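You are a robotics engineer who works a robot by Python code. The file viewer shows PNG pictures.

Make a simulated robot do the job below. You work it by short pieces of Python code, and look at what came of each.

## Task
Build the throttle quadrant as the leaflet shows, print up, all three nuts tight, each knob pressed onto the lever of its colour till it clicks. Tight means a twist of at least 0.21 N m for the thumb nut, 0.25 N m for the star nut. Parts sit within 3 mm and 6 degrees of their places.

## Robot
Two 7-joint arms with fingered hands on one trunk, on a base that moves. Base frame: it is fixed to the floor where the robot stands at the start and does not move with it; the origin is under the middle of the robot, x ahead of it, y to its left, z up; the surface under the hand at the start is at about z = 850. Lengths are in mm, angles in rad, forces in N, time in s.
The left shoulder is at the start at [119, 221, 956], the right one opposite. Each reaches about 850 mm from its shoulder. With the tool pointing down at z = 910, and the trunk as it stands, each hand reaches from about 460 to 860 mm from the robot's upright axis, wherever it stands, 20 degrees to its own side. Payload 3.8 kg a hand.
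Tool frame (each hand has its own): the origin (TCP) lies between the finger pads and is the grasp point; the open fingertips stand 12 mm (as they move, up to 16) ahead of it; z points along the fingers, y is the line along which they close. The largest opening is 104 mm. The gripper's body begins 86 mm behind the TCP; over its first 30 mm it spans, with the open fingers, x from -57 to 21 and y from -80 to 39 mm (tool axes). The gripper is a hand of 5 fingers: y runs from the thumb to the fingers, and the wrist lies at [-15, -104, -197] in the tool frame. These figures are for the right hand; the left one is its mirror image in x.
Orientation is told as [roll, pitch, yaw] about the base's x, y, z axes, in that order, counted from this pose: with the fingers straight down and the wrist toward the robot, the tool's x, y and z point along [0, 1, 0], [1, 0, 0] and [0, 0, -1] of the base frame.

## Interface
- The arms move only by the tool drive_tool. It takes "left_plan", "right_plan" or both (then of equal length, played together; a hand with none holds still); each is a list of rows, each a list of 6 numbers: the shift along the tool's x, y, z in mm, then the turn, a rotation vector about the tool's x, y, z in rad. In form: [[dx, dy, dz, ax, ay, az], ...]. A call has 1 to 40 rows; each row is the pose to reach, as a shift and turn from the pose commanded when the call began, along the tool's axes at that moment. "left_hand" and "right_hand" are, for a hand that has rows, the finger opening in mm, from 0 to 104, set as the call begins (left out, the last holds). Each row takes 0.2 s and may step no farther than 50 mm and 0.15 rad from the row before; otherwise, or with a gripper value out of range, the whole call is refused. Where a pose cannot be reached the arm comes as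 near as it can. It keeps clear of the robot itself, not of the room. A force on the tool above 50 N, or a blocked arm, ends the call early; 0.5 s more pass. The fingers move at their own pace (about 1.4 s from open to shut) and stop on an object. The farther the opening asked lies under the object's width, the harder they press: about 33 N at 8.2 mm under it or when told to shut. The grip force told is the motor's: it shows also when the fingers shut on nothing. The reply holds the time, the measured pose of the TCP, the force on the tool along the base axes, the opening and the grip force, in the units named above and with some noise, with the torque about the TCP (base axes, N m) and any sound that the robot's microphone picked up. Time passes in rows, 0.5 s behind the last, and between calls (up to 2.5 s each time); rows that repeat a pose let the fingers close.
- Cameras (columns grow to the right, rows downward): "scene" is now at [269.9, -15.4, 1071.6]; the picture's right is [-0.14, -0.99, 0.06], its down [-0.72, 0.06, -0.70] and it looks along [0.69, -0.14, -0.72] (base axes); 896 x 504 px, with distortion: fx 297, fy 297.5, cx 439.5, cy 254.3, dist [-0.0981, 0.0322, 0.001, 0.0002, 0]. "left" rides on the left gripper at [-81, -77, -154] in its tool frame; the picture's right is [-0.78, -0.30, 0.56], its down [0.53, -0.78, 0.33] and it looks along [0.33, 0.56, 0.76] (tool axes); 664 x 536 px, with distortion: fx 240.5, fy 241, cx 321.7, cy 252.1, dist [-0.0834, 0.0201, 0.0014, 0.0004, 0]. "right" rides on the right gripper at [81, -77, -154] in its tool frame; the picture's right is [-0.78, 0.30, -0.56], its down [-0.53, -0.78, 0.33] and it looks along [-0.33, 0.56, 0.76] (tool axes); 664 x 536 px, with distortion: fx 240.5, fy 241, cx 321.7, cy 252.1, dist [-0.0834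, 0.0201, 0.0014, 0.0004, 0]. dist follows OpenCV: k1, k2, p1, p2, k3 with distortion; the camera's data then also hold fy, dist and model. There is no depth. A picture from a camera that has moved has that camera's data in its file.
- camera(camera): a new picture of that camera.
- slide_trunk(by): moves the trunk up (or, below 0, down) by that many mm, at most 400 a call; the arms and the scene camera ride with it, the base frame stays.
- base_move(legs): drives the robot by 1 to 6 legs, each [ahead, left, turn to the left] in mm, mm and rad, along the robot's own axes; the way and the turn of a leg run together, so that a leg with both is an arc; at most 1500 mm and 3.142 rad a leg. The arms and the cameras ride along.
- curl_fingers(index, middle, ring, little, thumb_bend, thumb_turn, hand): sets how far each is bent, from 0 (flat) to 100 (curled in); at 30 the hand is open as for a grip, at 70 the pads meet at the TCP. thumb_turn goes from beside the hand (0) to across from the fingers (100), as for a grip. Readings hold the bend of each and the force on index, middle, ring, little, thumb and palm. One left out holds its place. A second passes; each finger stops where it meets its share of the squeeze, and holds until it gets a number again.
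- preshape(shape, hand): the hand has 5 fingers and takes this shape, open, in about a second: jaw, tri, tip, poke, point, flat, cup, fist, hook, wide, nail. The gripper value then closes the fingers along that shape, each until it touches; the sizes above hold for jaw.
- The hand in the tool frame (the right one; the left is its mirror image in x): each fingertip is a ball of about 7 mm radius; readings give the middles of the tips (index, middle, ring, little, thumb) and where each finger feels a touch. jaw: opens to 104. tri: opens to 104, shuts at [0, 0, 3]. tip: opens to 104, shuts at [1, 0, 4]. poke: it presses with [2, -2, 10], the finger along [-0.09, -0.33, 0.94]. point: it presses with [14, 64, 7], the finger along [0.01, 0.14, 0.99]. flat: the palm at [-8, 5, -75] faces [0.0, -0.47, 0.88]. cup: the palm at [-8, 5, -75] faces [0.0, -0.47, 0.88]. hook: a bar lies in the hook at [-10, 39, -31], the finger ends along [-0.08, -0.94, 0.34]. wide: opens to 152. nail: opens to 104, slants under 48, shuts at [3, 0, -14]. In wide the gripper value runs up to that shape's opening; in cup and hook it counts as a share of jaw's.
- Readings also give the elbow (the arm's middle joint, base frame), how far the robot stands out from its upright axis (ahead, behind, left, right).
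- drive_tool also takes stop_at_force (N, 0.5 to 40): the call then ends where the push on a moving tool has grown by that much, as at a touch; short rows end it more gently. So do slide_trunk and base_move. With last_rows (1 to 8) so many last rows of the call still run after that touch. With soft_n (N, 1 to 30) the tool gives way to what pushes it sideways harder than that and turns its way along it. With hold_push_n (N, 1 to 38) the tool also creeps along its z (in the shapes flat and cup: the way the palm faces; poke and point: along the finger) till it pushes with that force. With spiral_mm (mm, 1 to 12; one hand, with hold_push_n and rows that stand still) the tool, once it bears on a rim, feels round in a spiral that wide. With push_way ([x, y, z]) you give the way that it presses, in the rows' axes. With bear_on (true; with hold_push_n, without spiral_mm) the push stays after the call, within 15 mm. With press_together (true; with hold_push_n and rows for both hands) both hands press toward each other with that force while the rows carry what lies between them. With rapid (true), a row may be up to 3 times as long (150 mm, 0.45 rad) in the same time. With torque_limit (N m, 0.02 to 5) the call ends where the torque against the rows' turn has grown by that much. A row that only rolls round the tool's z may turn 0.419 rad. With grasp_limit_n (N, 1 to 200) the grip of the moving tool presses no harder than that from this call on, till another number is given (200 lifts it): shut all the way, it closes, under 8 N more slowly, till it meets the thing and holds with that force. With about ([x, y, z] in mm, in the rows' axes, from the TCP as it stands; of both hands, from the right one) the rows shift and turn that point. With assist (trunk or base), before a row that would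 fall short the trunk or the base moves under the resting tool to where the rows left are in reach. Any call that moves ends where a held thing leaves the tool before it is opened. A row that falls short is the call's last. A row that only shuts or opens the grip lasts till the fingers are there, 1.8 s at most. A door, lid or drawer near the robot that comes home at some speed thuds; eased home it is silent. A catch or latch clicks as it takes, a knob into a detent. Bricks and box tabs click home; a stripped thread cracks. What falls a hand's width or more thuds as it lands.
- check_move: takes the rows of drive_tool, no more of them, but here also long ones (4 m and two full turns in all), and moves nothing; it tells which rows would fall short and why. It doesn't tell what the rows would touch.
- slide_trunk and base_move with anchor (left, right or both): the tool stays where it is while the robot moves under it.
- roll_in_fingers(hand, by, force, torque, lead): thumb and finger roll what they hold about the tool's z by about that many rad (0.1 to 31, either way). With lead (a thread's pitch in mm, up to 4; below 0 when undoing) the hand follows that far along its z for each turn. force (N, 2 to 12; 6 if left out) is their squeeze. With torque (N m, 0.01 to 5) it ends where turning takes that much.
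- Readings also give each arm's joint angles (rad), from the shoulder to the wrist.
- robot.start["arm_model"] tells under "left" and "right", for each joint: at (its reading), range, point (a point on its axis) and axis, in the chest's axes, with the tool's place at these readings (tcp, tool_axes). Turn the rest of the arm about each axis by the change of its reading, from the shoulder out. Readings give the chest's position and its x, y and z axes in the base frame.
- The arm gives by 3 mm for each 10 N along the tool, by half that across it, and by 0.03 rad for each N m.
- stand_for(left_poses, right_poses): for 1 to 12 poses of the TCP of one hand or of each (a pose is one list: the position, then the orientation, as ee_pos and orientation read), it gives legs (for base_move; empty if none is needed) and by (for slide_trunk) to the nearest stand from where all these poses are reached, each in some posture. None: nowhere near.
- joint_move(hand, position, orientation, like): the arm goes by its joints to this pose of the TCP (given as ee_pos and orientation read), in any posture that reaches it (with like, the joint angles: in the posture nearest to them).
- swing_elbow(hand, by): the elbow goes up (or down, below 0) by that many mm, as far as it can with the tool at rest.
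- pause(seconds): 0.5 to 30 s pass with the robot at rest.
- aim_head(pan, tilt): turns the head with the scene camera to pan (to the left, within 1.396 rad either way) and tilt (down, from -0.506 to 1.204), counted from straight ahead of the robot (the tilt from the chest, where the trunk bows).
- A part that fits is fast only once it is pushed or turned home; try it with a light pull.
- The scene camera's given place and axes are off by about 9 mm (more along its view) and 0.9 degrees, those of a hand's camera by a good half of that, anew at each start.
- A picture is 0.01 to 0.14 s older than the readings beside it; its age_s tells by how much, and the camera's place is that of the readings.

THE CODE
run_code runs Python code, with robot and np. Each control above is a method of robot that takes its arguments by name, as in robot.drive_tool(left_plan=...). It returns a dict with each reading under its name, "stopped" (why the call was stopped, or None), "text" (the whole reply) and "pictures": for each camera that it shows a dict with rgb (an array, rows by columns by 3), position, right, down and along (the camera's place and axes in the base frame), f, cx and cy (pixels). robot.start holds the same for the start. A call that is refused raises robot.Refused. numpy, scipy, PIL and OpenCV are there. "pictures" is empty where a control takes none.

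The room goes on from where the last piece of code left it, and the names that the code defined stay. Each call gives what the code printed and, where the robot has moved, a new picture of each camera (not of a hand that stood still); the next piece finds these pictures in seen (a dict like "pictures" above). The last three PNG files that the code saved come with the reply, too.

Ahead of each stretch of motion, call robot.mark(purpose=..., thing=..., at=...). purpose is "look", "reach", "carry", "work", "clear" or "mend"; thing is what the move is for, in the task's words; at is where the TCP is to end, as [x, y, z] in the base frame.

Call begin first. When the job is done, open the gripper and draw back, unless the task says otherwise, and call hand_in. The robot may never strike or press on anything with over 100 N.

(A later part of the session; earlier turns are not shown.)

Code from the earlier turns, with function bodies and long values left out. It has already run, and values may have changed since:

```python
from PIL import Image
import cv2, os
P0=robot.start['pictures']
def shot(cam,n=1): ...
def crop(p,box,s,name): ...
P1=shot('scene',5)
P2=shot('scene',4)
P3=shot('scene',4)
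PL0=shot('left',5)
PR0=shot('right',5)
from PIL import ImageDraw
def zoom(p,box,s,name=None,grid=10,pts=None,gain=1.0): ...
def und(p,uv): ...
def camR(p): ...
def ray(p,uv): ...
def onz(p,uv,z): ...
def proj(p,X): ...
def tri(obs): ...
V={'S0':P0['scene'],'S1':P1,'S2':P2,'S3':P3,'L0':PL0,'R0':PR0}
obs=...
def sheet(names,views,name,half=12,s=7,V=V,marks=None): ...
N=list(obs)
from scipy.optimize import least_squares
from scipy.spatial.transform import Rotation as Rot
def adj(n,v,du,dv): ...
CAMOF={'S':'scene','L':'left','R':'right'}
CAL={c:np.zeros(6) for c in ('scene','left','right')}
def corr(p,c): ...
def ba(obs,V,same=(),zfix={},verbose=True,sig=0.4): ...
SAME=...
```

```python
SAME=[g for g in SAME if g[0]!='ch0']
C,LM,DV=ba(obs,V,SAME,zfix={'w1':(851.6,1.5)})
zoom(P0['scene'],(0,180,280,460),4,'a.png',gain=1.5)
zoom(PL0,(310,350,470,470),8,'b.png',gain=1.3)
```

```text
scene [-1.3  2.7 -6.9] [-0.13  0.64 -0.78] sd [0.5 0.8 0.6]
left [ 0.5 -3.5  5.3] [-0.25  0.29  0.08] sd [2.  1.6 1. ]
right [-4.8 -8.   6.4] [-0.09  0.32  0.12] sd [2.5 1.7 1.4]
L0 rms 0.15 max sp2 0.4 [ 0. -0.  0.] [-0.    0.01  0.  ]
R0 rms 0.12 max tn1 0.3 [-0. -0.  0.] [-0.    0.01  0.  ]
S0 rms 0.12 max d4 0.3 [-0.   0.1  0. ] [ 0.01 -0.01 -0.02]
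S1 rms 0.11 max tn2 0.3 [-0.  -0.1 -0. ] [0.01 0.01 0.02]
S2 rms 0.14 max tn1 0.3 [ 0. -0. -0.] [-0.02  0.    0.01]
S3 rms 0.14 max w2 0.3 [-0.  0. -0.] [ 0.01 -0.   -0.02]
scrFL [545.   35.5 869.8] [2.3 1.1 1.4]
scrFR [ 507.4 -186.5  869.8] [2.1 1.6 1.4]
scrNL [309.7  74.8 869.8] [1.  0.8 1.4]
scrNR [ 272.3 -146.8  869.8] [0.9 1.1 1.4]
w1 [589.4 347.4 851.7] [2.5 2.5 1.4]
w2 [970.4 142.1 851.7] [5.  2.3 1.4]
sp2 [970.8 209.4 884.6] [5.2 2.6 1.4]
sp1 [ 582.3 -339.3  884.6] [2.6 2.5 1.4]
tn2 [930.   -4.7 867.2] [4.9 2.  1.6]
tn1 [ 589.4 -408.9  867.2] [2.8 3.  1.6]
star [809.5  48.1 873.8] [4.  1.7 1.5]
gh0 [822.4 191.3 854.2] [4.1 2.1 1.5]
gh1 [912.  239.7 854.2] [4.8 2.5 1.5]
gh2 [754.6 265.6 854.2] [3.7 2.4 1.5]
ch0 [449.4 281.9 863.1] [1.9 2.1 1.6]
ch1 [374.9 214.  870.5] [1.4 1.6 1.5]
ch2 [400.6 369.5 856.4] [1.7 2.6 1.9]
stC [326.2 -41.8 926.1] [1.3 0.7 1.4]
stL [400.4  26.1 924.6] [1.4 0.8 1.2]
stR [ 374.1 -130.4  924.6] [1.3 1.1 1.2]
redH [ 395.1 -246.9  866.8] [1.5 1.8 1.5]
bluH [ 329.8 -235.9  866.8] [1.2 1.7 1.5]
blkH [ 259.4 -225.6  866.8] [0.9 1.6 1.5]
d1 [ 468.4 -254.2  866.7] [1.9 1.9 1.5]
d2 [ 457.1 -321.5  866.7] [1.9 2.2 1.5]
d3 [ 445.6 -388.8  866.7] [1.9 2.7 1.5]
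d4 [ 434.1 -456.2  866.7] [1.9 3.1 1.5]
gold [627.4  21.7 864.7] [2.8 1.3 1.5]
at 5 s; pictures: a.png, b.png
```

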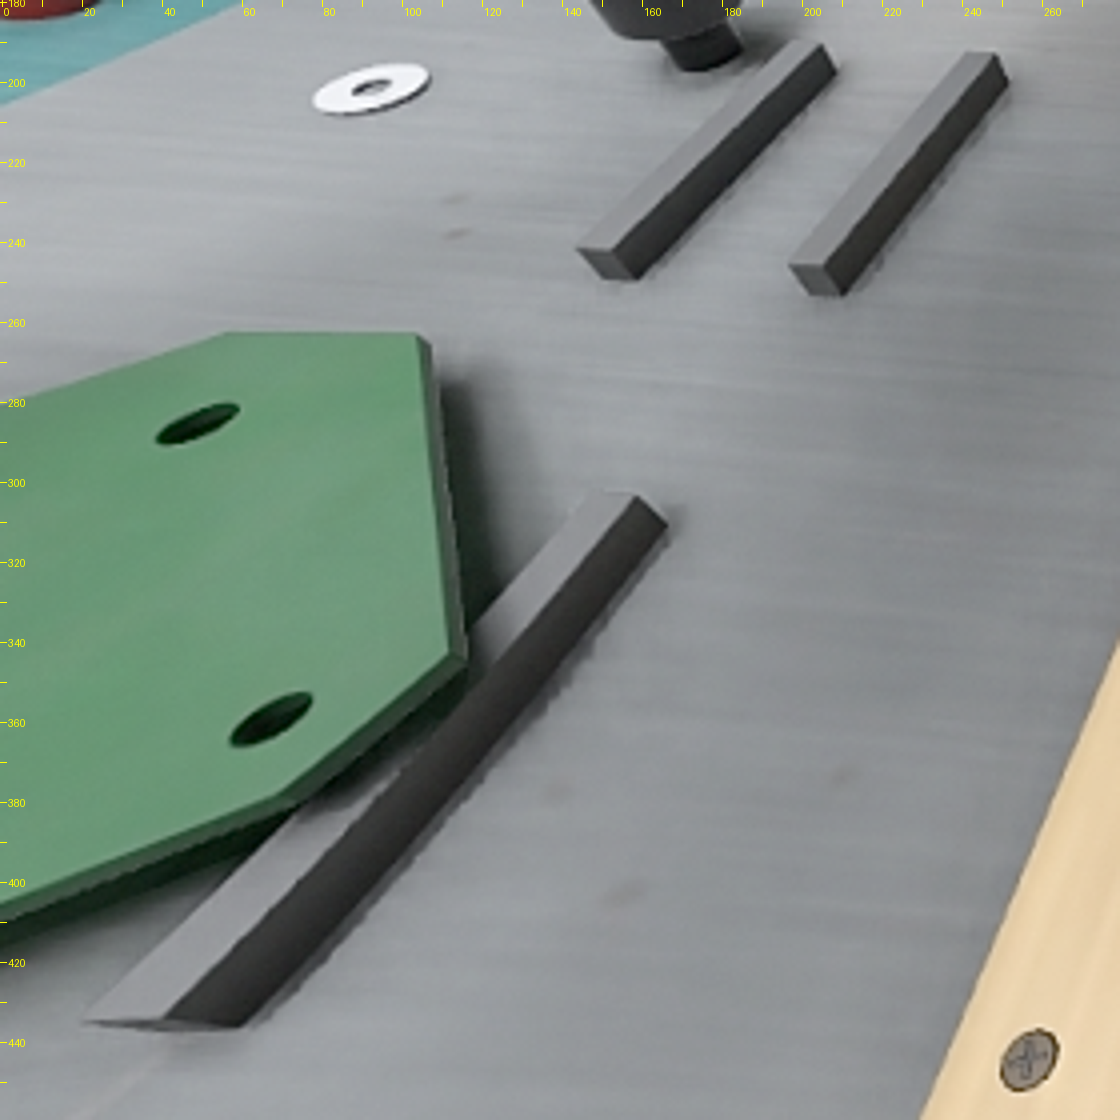

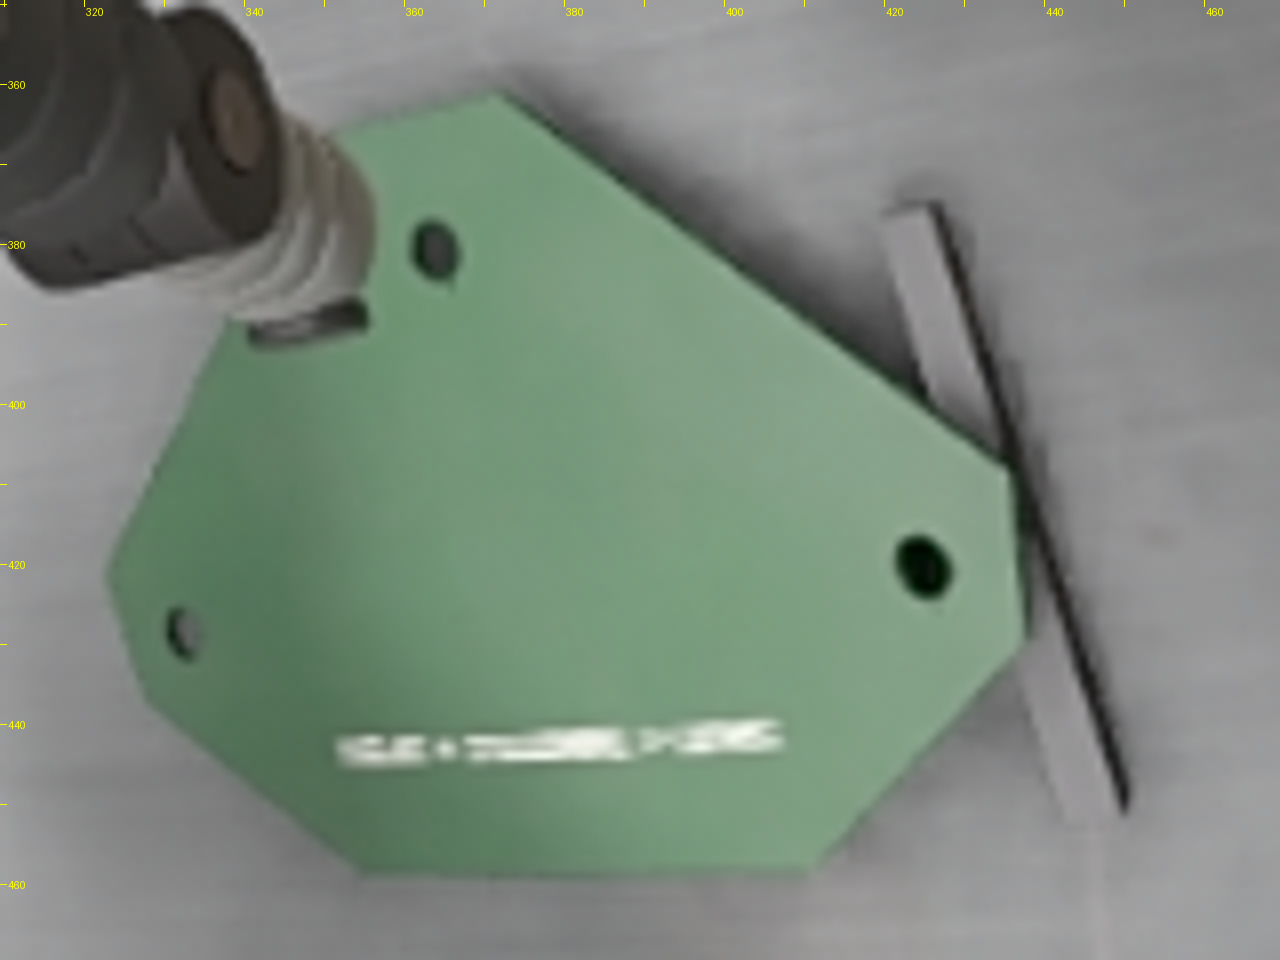

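```python
CAL.update(C)
def cp(p,cam): return corr(p,CAL[cam])
VC={v:cp(V[v],CAMOF[v[0]]) for v in V}
def ortho(p,cx,cy,z,hw,s,name=None,hh=None,plane=None,gain=1.0,grid=10,pts=None,circ=None,lab=2):
    # picture up = +x, left = +y
    hh=hh or hw
    ys=cy+hw-(np.arange(int(2*hw*s))+.5)/s; xs=cx+hh-(np.arange(int(2*hh*s))+.5)/s
    Y,X=np.meshgrid(ys,xs); Z=np.full_like(X,z) if plane is None else z+plane[0]*(X-cx)+plane[1]*(Y-cy)
    uv=proj(p,np.c_[X.ravel(),Y.ravel(),Z.ravel()]).astype(np.float32).reshape(*X.shape,2)
    rgb=cv2.remap(p['rgb'],uv[...,0],uv[...,1],cv2.INTER_CUBIC)
    if gain!=1.0: rgb=(255*(rgb/255.)**(1/gain)).astype(np.uint8)
    im=Image.fromarray(rgb); d=ImageDraw.Draw(im)
    f=lambda x,y:((cy+hw-y)*s,(cx+hh-x)*s)
    if grid:
        for x in np.arange(np.ceil((cx-hh)/grid)*grid,cx+hh,grid):
            v=f(x,0)[1]; d.line([(0,v),(6,v)],fill=(255,255,0))
            if round(x/grid)%lab==0:d.text((8,v-5),f"{x:.0f}",fill=(255,255,0))
        for y in np.arange(np.ceil((cy-hw)/grid)*grid,cy+hw,grid):
            u=f(0,y)[0]; d.line([(u,0),(u,6)],fill=(255,255,0))
            if round(y/grid)%lab==0:d.text((u-8,8),f"{y:.0f}",fill=(255,255,0))
    if pts is not None:
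        for q in pts:
            u,v=f(q[0],q[1]); d.ellipse([u-1.5,v-1.5,u+1.5,v+1.5],fill=(255,0,255))
    if circ is not None:
        for x,y,r in circ:
            u,v=f(x,y); d.ellipse([u-r*s,v-r*s,u+r*s,v+r*s],outline=(0,255,255))
    if name: im.save(name)
    return im
def hcat(ims,name=None,cols=None):
    cols=cols or len(ims); w=max(i.width for i in ims);h=max(i.height for i in ims)
    rows=(len(ims)+cols-1)//cols
    o=Image.new('RGB',(w*cols,h*rows))
    for k,i in enumerate(ims): o.paste(i,((k%cols)*w,(k//cols)*h))
    if name:o.save(name)
    return o
hcat([ortho(VC[v],830,245,854.2,100,3,hh=120) for v in ('L0','R0','S3','S1')],'a.png',2)
A=np.array([LM[k] for k in('ch0','ch1','ch2')]); co=np.linalg.solve(np.c_[A[:,0]-400,A[:,1]-290,np.ones(3)],A[:,2]); print(co)
hcat([ortho(VC[v],400,290,co[2],120,3,hh=100,plane=co[:2]) for v in ('L0','S3')],'b.png')
ortho(VC['S2'],370,-340,866.8,170,4,'c.png',hh=170,gain=1.4)
```

```text
[-2.05003114e-02 -8.71617395e-02  8.63378526e+02]
at 5 s; pictures: a.png, b.png, c.png
```

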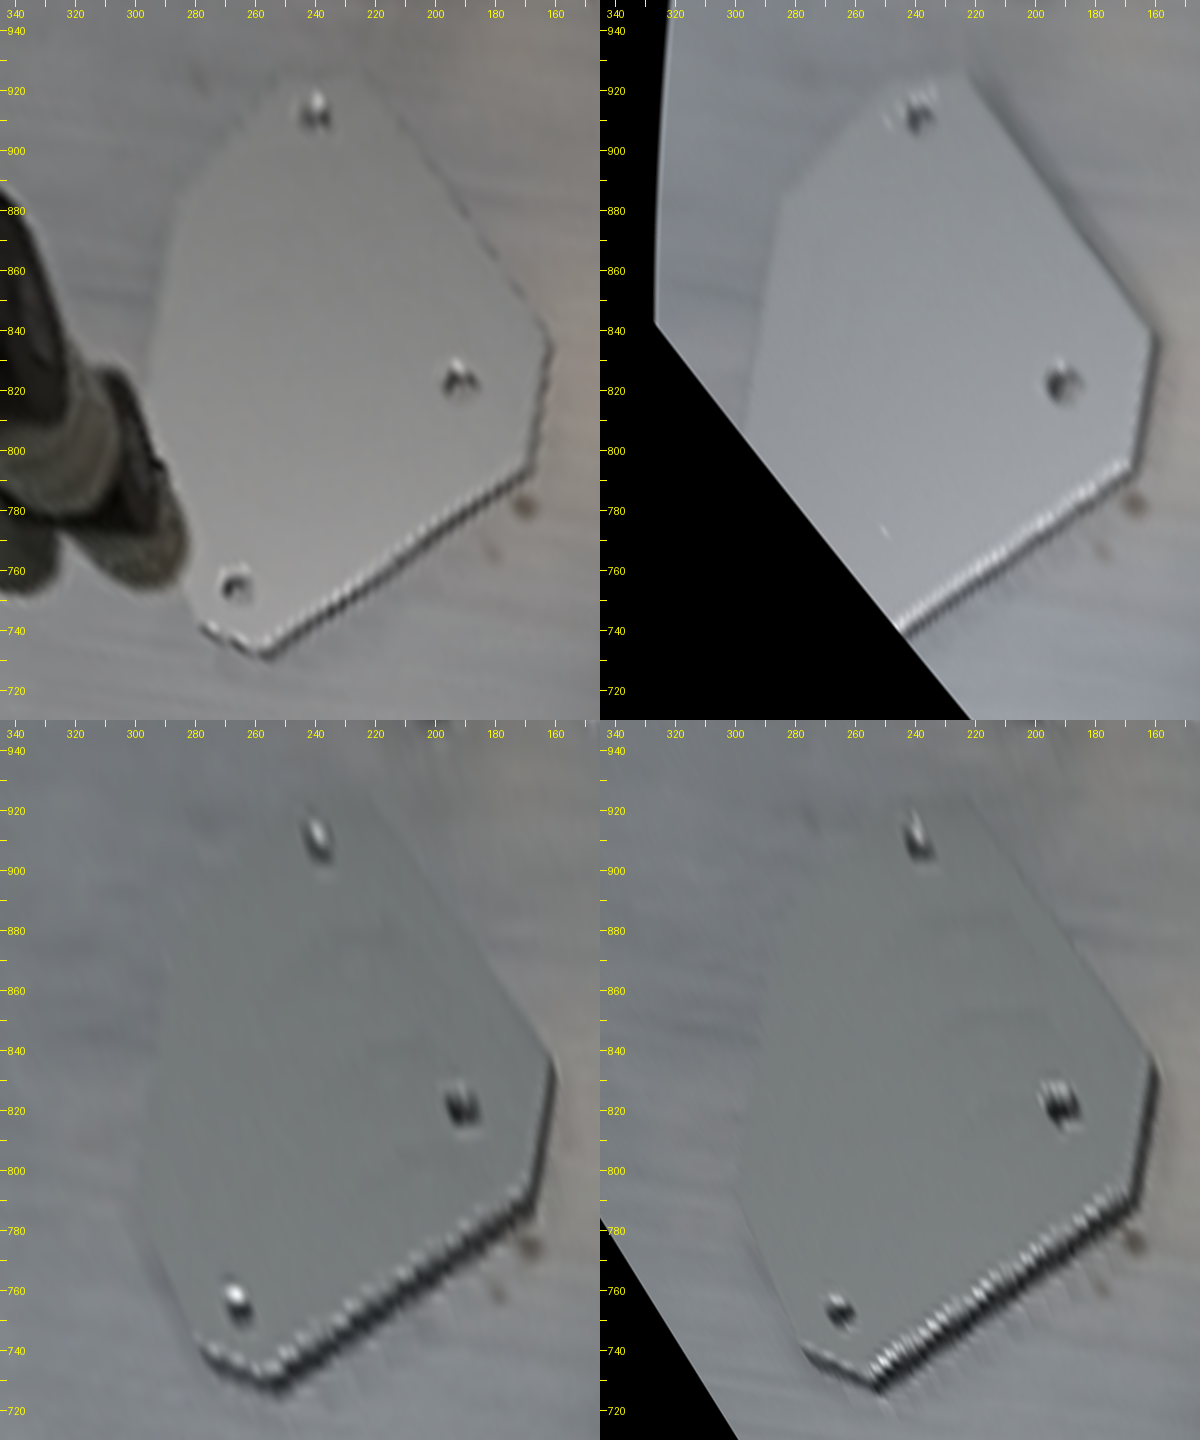

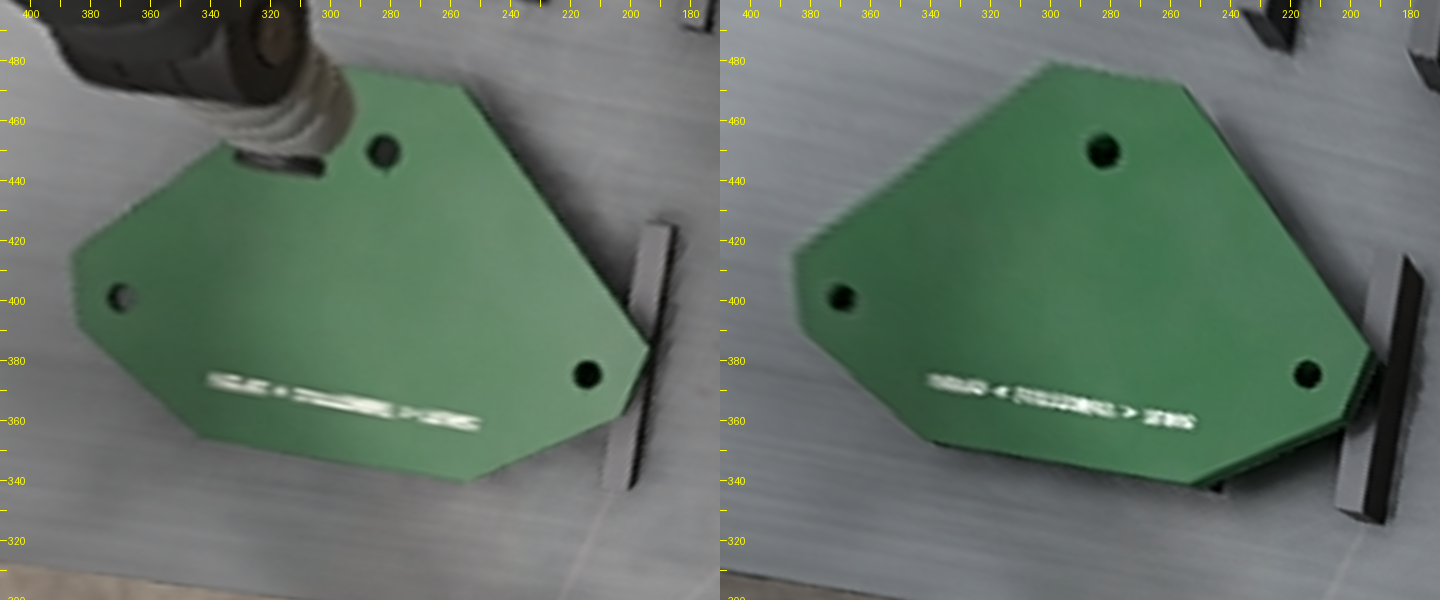

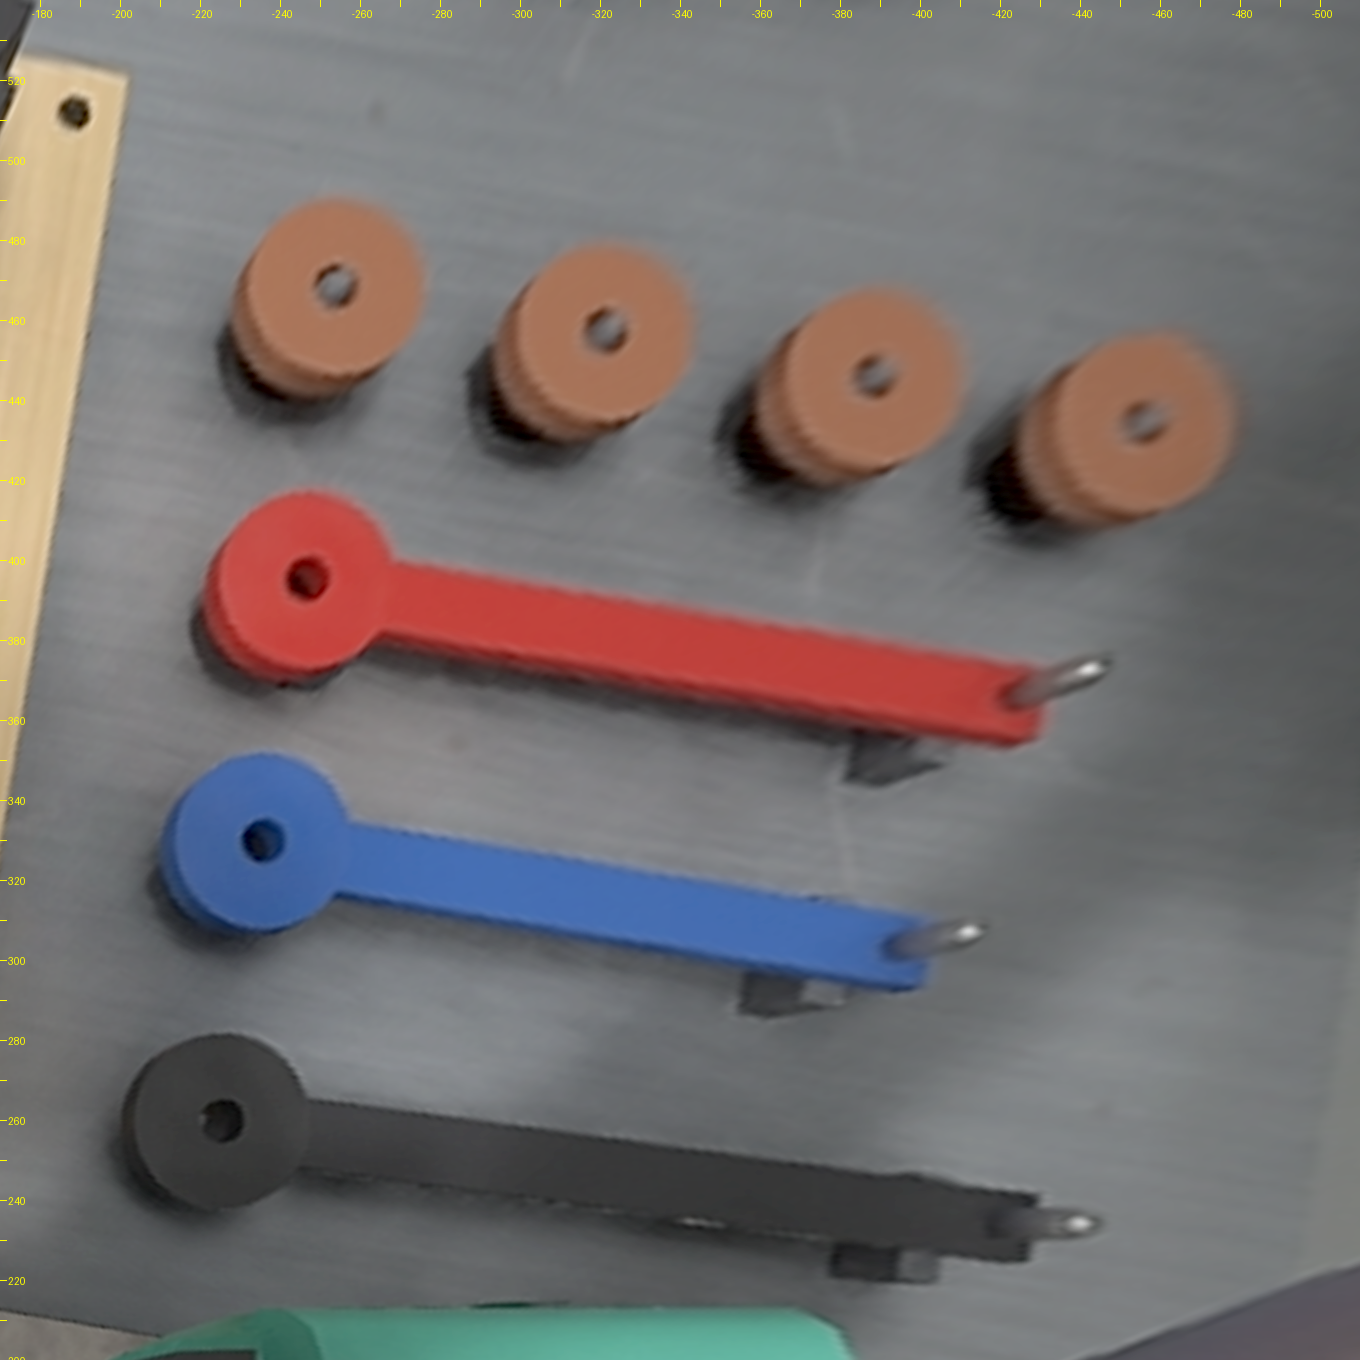

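```python
zoom(VC['S0'],(320,190,590,420),5,'a.png',gain=1.2)
zoom(VC['S2'],(20,100,350,360),4,'b.png',gain=1.3)
hcat([ortho(VC[v],410,-60,869,140,2.5,hh=160) for v in ('S0','L0','R0','S2')],'c.png',2)
```

```text
at 5 s; pictures: a.png, b.png, c.png
```

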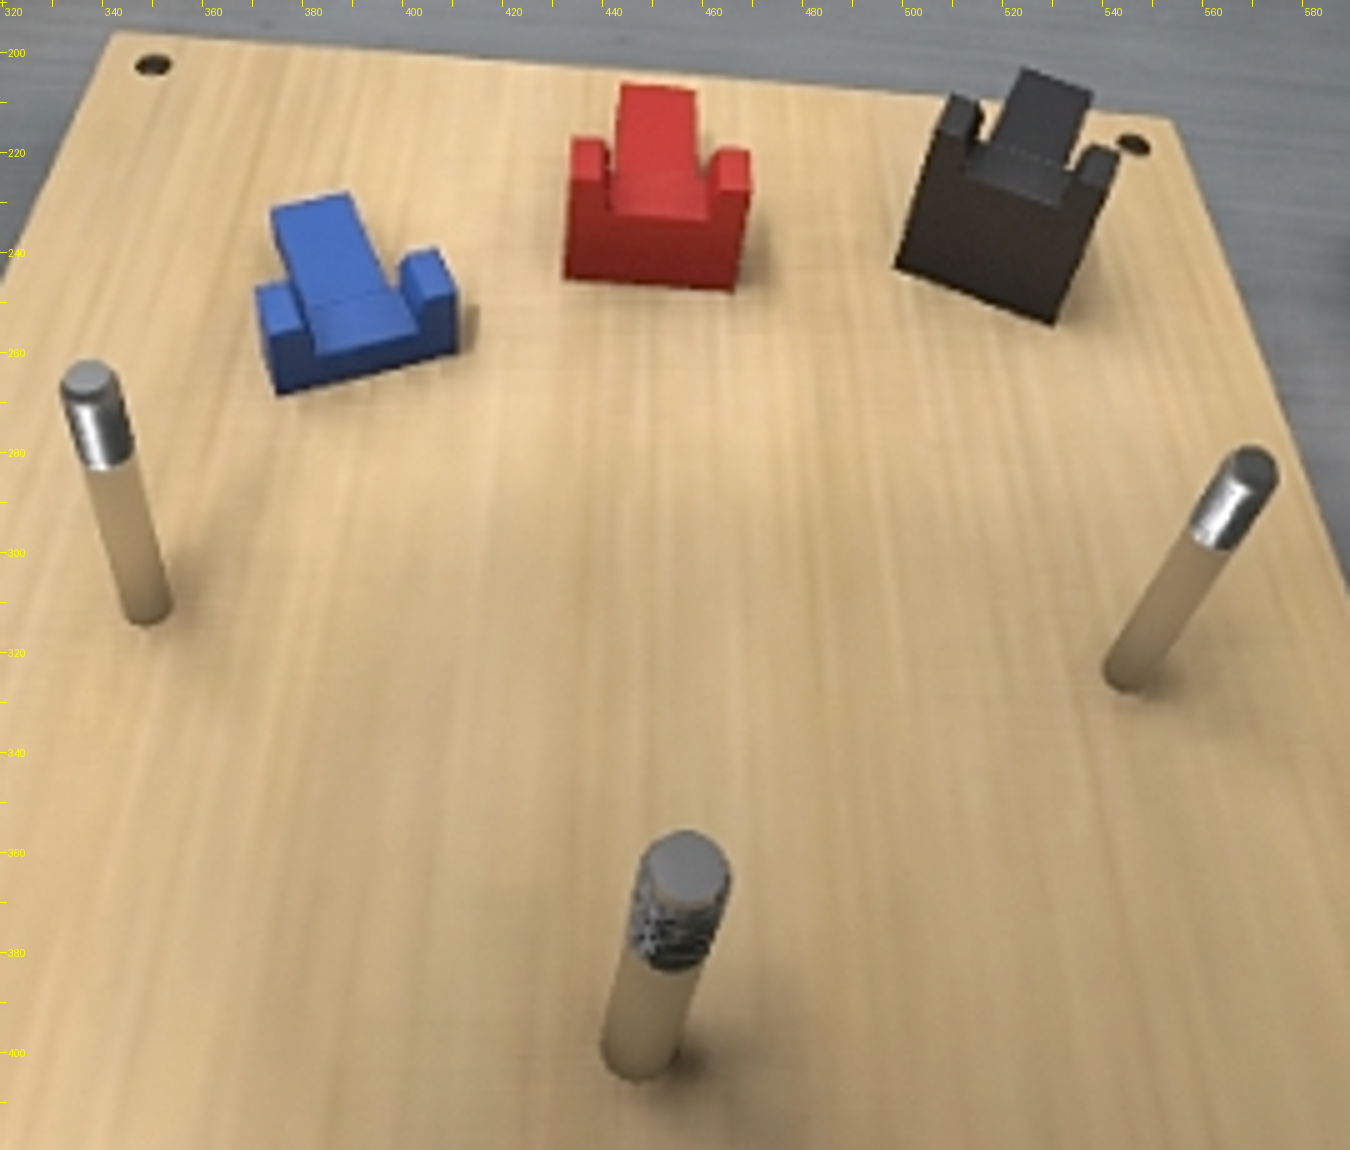

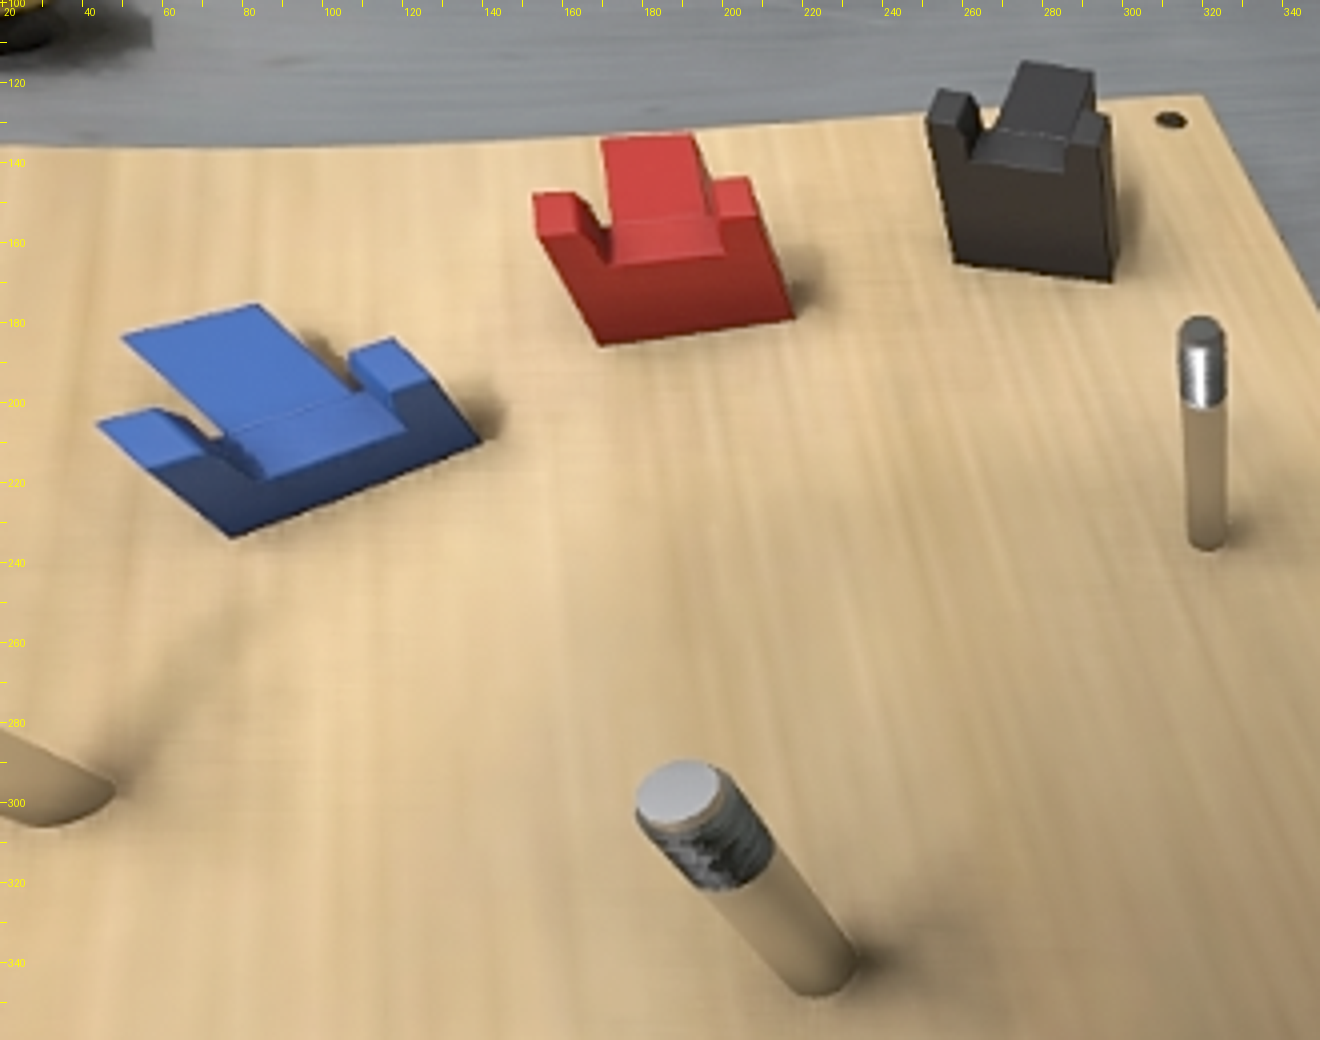

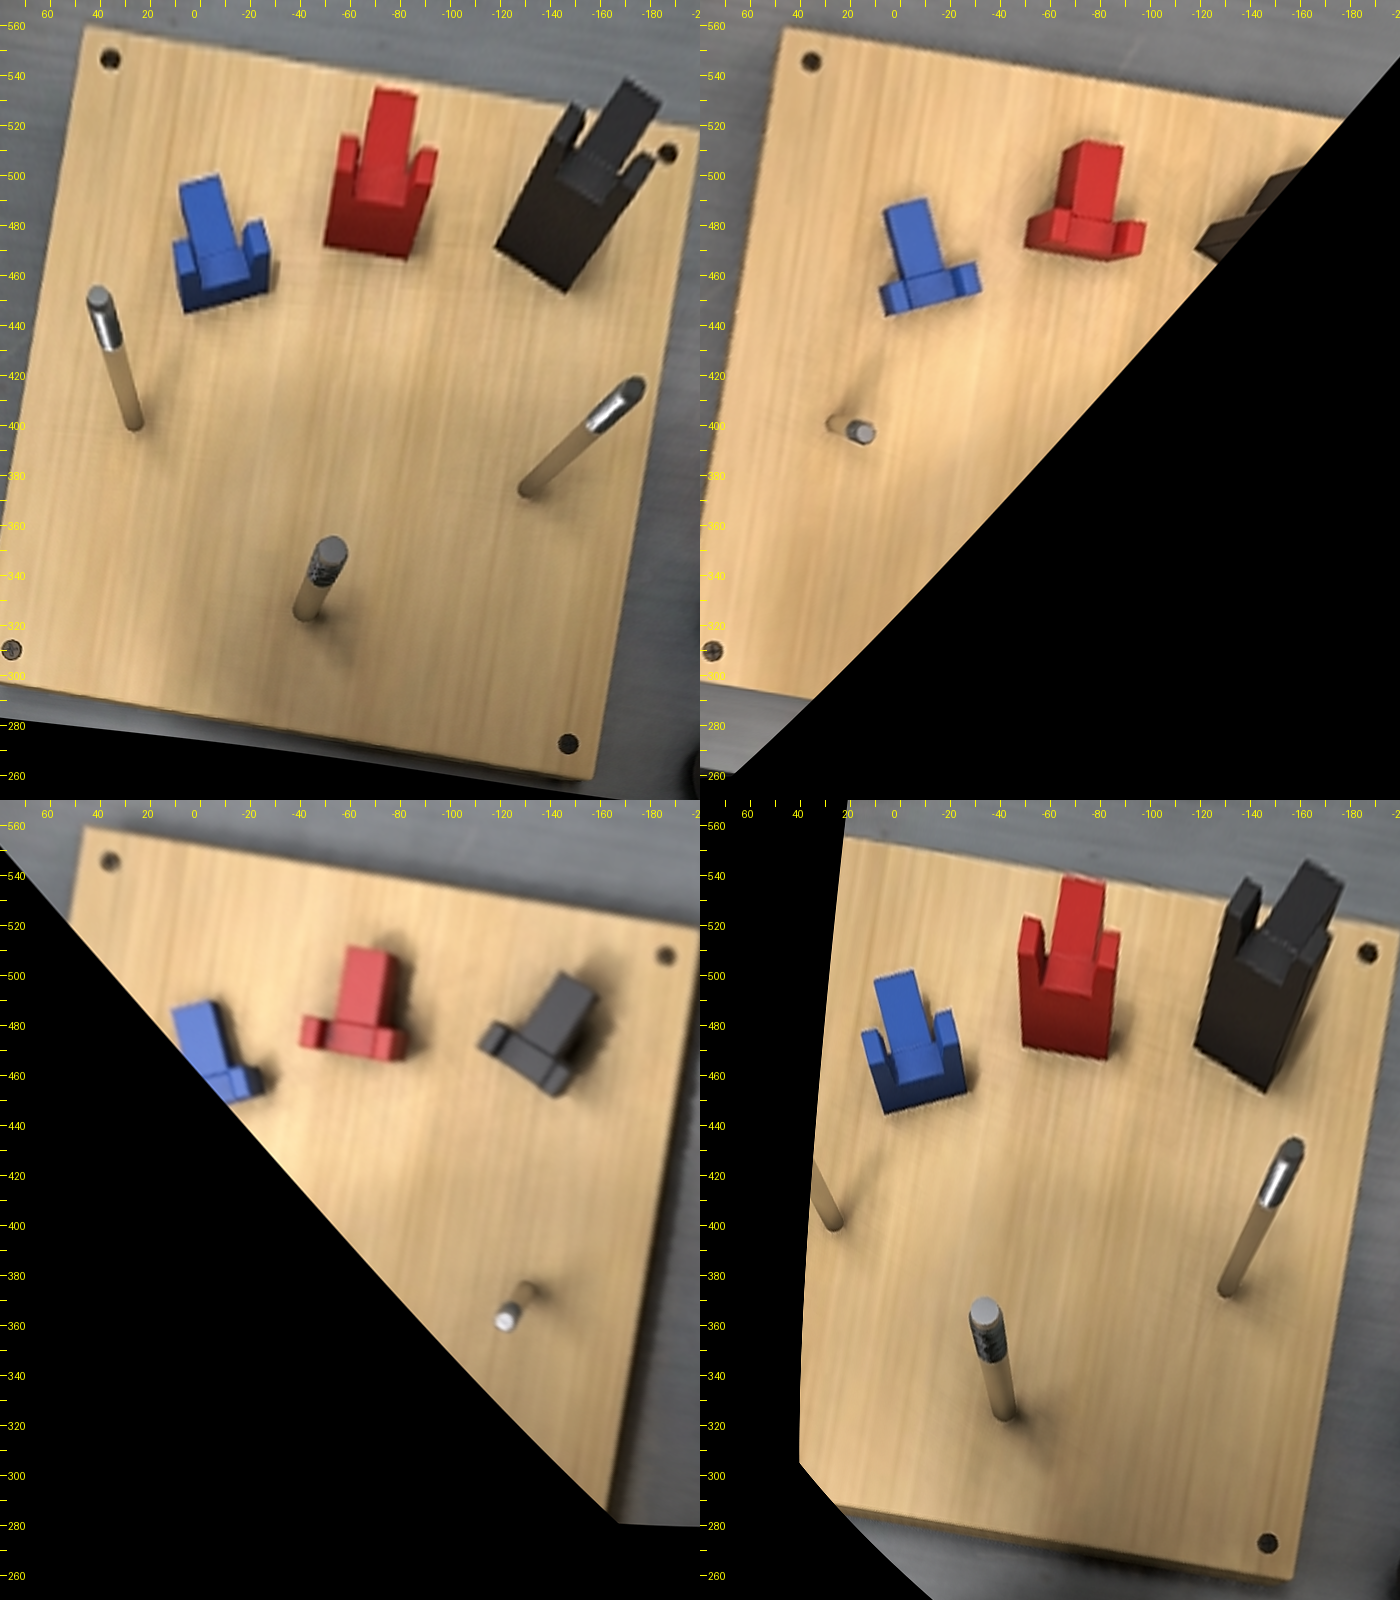

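```python
def zz(box,s): return lambda X,Y:(X/s+box[0]-.5,Y/s+box[1]-.5)
a=zz((320,190),5); b=zz((20,100),4)
cr={'blue':[((277,395),(231,539)),((459,352),(483,442)),((317,353),(267,481)),((419,332),(407,430)),((271,209),(121,337)),((349,192),(259,304)),((266,338),(151,470)),((458,292),(432,378))],
'red':[((564,277),(600,347)),((735,292),(795,319)),((608,215),(612,264)),((707,220),(724,254)),((620,84),(600,138)),((696,89),(693,134)),((571,179),(538,237)),((751,193),(757,215))],
'black':[((893,267),(954,263)),((1054,326),(1113,283)),((966,177),(971,162)),((1060,206),(1064,172)),((1023,67),(1021,61)),((1094,93),(1095,72)),((939,130),(927,122)),((1109,184),(1104,146))]}
np.set_printoptions(suppress=True,precision=2,linewidth=160)
for k,L in cr.items():
    print(k)
    for nm,(u,v) in zip(['NBL','NBR','fNL','fNR','farL','farR','wL','wR'],L):
        X,res=tri([(VC['S0'],a(*u)),(VC['S2'],b(*v))]); d=X[:2]-LM['stC'][:2]
        print('  ',nm,X.round(1),'r',np.hypot(*d).round(1),'ang',np.degrees(np.arctan2(d[1],d[0])).round(2),np.abs(res).max())
B=LM['scrFL']+LM['scrFR']-LM['scrNL']-LM['scrNR']; print('board yaw',np.degrees(np.arctan2(B[1],B[0])))
d=LM['stL']-LM['stR']; print(np.degrees(np.arctan2(-d[0],d[1])))
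for n in ('stC','stL','stR'):
    ims=[ortho(VC[v],*LM[n][:2],z,12,14,circ=[(*LM[n][:2],5 if n=='stC' else 4)],grid=2,lab=5) for v in obs[n] for z in (LM[n][2],)]
    hcat(ims,n+'.png')
hcat([Image.open(n+'.png') for n in ('stC','stL','stR')],'a.png',1)
print(robot.stand_for(right_poses=[[326,-42,900,0,0,0]])['text'])
print(robot.stand_for(left_poses=[[326,-42,900,0,0,0]])['text'])
print(robot.stand_for(left_poses=[[830,230,860,0,0,1.4]])['text'])
print(robot.stand_for(left_poses=[[970,209,870,0,0,0]])['text'])
print(robot.stand_for(left_poses=[[970,209,870,0,0,0],[400,26,930,0,0,0]])['text'])
```

```text
blue
   NBL [445.6   6.5 868. ] r 128.8 ang 22.01 0.3
   NBR [452.  -27.2 870.2] r 126.7 ang 6.62 0.2
   fNL [449.5  -1.2 874.5] r 129.8 ang 18.21 0.2
   fNR [450.2 -19.8 878.2] r 125.9 ang 10.07 0.2
   farL [485.8   7.4 877.7] r 167.0 ang 17.12 0.0
   farR [490.4  -7.8 877.3] r 167.7 ang 11.69 0.1
   wL [446.5   6.8 883. ] r 129.7 ang 22.02 0.7
   wR [451.5 -26.9 886.6] r 126.2 ang 6.79 0.2
red
   NBL [471.6 -49.3 869.2] r 145.6 ang -2.94 0.5
   NBR [464.7 -82.6 870.3] r 144.4 ang -16.44 0.2
   fNL [471.2 -57.  886.7] r 145.8 ang -6.0 0.6
   fNR [466.6 -75.  888. ] r 144.3 ang -13.32 0.2
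   farL [509.7 -64.7 888.1] r 184.9 ang -7.11 0.2
   farR [507.4 -80.4 887.8] r 185.3 ang -12.02 0.2
   wL [470.4 -49.  896.1] r 144.4 ang -2.88 0.0
   wR [466.2 -82.6 895.1] r 145.8 ang -16.25 0.1
black
   NBL [ 470.1 -117.1  870.3] r 162.4 ang -27.61 0.0
   NBR [ 452.2 -146.2  869.4] r 163.6 ang -39.62 0.1
   fNL [ 463.1 -122.8  900.1] r 159.1 ang -30.61 0.0
   fNR [ 454.3 -138.6  900. ] r 160.5 ang -37.08 0.1
   farL [ 497.7 -146.7  899.4] r 201.1 ang -31.44 0.3
   farR [ 492.  -161.3  897.2] r 204.3 ang -35.78 0.1
   wL [ 468.  -117.1  907.6] r 160.6 ang -27.97 0.0
   wR [ 456.9 -148.6  902.6] r 168.8 ang -39.26 0.3
board yaw -9.523720100871406
-9.567155134495348
legs: []
by: 200.0
legs: []
by: 100.0
legs: [[150.0, 0.0, 0.0], [0.0, 0.0, -0.524]]
by: 100.0
legs: [[150.0, 75.0, 0.0], [0.0, 0.0, -0.524]]
by: 100.0
legs: None
by: None
at 5 s; pictures: scene, stL.png, stR.png, a.png
```

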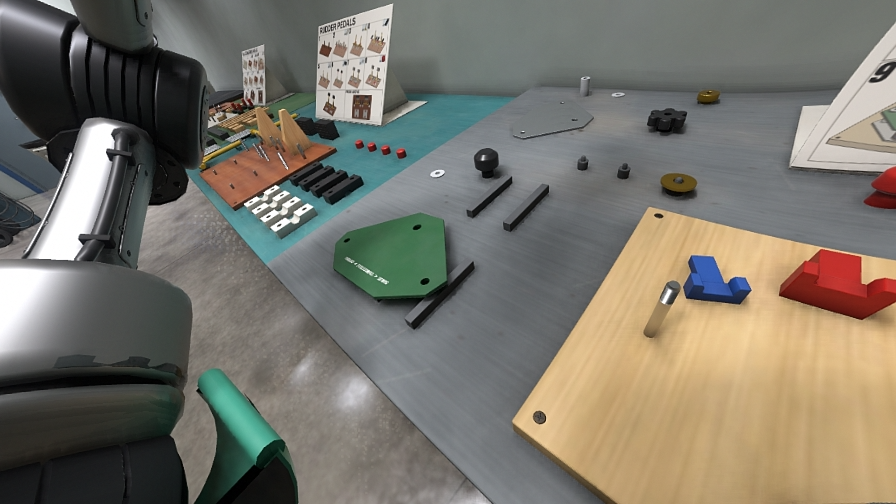

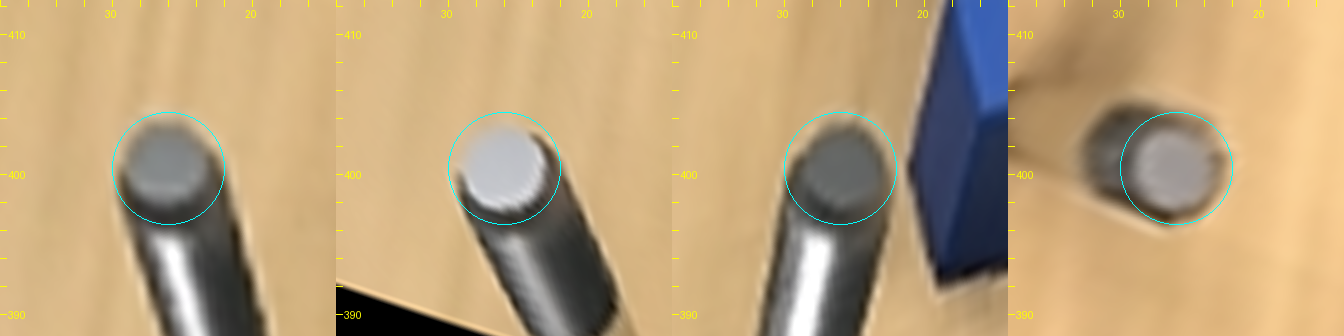

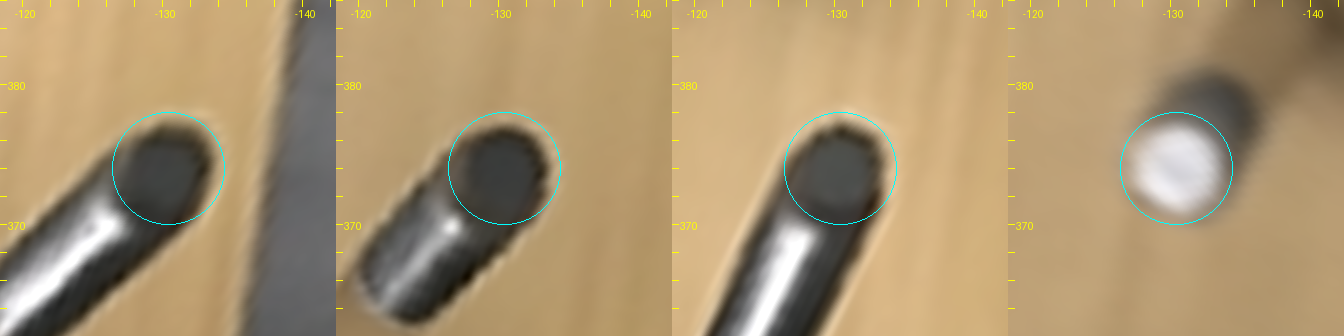

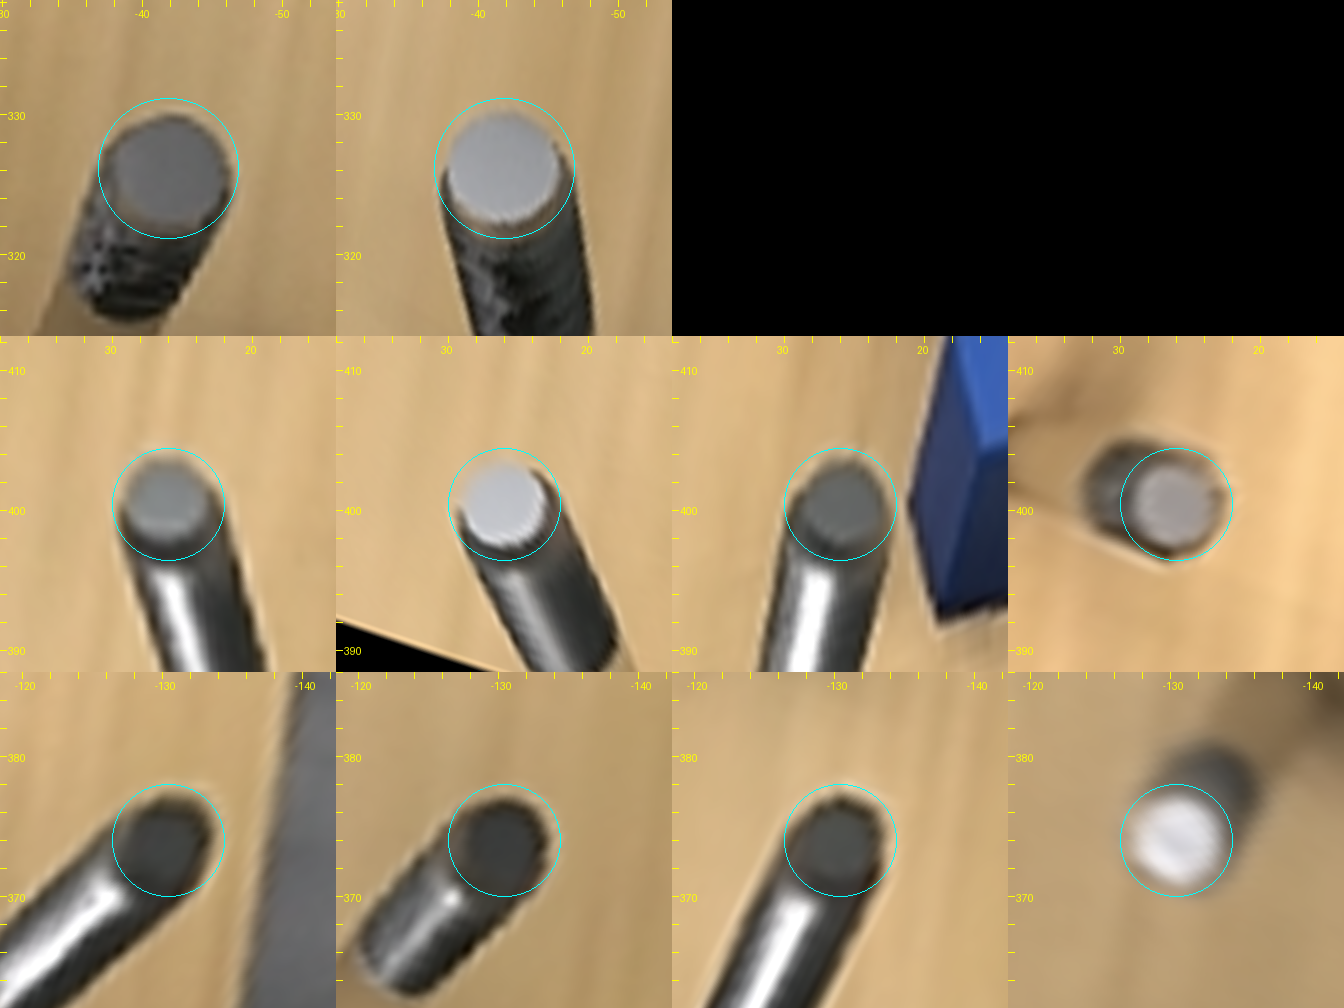

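```python
import time
AM=robot.start['arm_model']
R0T=np.array([[0,1,0],[1,0,0],[0,0,-1.]]).T
def rpy2R(o): return Rot.from_euler('xyz',o).as_matrix()@R0T
def R2rpy(R): return Rot.from_matrix(R@R0T.T).as_euler('xyz')
def Ryaw(deg,pitch=0,roll=0): return rpy2R(np.radians([roll,pitch,deg]))
def rodr(a,t):
    K=np.array([[0,-a[2],a[1]],[a[2],0,-a[0]],[-a[1],a[0],0]]); return np.eye(3)+np.sin(t)*K+(1-np.cos(t))*K@K
ARM={h:dict(at=np.array(m['at']),rng=np.array(m['range']),pt=np.array(m['point']),ax=np.array(m['axis'])/np.linalg.norm(m['axis'],axis=1,keepdims=True),tcp=np.array(m['tcp']),R=np.array(m['tool_axes']).T) for h,m in AM.items()}
def fk(h,q,jac=False):
    m=ARM[h];R=np.eye(3);t=np.zeros(3);A=[];Pn=[]
    for i in range(7):
        A.append(R@m['ax'][i]);Pn.append(R@m['pt'][i]+t)
        Ri=rodr(m['ax'][i],q[i]-m['at'][i]); t=t+R@(m['pt'][i]-Ri@m['pt'][i]); R=R@Ri
    p=R@m['tcp']+t; RR=R@m['R']
    if jac:
        A=np.array(A);Pn=np.array(Pn); return p,RR,np.r_[np.cross(A,p-Pn).T,A.T*200],Pn
    return p,RR
def ik(h,p,R,q0,it=60):
    m=ARM[h];q=np.array(q0,float);lo,hi=m['rng'].T
    for k in range(it):
        pp,RR,J,Pn=fk(h,q,True); e=np.r_[p-pp,200*Rot.from_matrix(R@RR.T).as_rotvec()]
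        n=np.linalg.norm(e)
        if n<0.3: break
        if n>80:e*=80/n
        w=np.ones(7)
        for _ in range(3):
            Jw=J*w; dq=w*(Jw.T@np.linalg.solve(Jw@Jw.T+100*np.eye(6),e))
            bad=((q>=hi-1e-6)&(dq>0))|((q<=lo+1e-6)&(dq<0))
            if not bad.any():break
            w[bad]=0
        q=np.clip(q+dq,lo,hi)
    return q,n,Pn
S=robot.start
cp0=np.array(S['chest position']);cR0=np.array(S['chest axes']).T
for h in ('left','right'):
    p,R,J,Pn=fk(h,S[h+'_joint angles'],True); print(h,cp0+cR0@p,S[h+'_ee_pos']); print((Pn@cR0.T+cp0).round(0))
    print('j7 axis in tool',R.T@(J[3:,6]/200),'pts in tool',((Pn-p)@R)[4:].round(0))
for tgt,hand in [([326,-42,900,0,0,-.17],'right'),([340,-42,900,0,0,1.82],'right'),([832,232,860,0,0,1.39],'right'),([409,288,870,0,0,2.98],'right'),([409,288,870,0,0,2.98],'left'),([360,-47,910,0,0,2.97],'left'),([360,-47,910,0,0,2.97],'right'),([970,142,855,0,0,0],'left'),([930,-5,860,0,0,0],'right'),([930,-5,860,0,0,0],'left'),([810,48,865,0,0,-.3],'left')]:
    print(hand,tgt,robot.stand_for(**{hand+'_poses':[tgt]})['text'].replace('\n',' '))
```

```text
left [ 493.45  180.03 1105.01] [494.0, 180.4, 1105.4]
[[ 119.  152.  956.]
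 [ 119.  221.  956.]
 [ 173.  284.  983.]
 [ 309.  413. 1070.]
 [ 348.  355. 1153.]
 [ 389.  195. 1302.]
 [ 422.  195. 1258.]]
j7 axis in tool [ 0.  -0.6 -0.8] pts in tool [[ 175. -145.  -48.]
 [  15. -104. -197.]
 [  15.  -71. -153.]]
right [ 527.88 -275.64 1152.87] [530.3, -277.1, 1151.8]
[[ 119. -152.  956.]
 [ 119. -221.  956.]
 [ 168. -287.  986.]
 [ 291. -424. 1080.]
 [ 344. -398. 1171.]
 [ 424. -291. 1350.]
 [ 457. -291. 1306.]]
j7 axis in tool [0.  0.6 0.8] pts in tool [[-122. -184.  -18.]
 [ -15. -104. -197.]
 [ -15.  -71. -153.]]
right [326, -42, 900, 0, 0, -0.17] legs: [] by: 200.0
right [340, -42, 900, 0, 0, 1.82] legs: [] by: 0.0
right [832, 232, 860, 0, 0, 1.39] legs: [[75.0, 150.0, 0.0], [0.0, 0.0, 1.047]] by: 100.0
right [409, 288, 870, 0, 0, 2.98] legs: [[0.0, 225.0, 0.0]] by: 0.0
left [409, 288, 870, 0, 0, 2.98] legs: [] by: 0.0
left [360, -47, 910, 0, 0, 2.97] legs: [] by: 0.0
right [360, -47, 910, 0, 0, 2.97] legs: [] by: 0.0
left [970, 142, 855, 0, 0, 0] legs: [[150.0, 0.0, 0.0], [0.0, 0.0, -0.524]] by: 100.0
right [930, -5, 860, 0, 0, 0] legs: [[75.0, 0.0, 0.0], [0.0, 0.0, 1.047]] by: 100.0
left [930, -5, 860, 0, 0, 0] legs: [[150.0, 0.0, 0.0], [0.0, 0.0, -0.524]] by: 100.0
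left [810, 48, 865, 0, 0, -0.3] legs: [[150.0, -75.0, 0.0]] by: 100.0
at 5 s; pictures: scene
```

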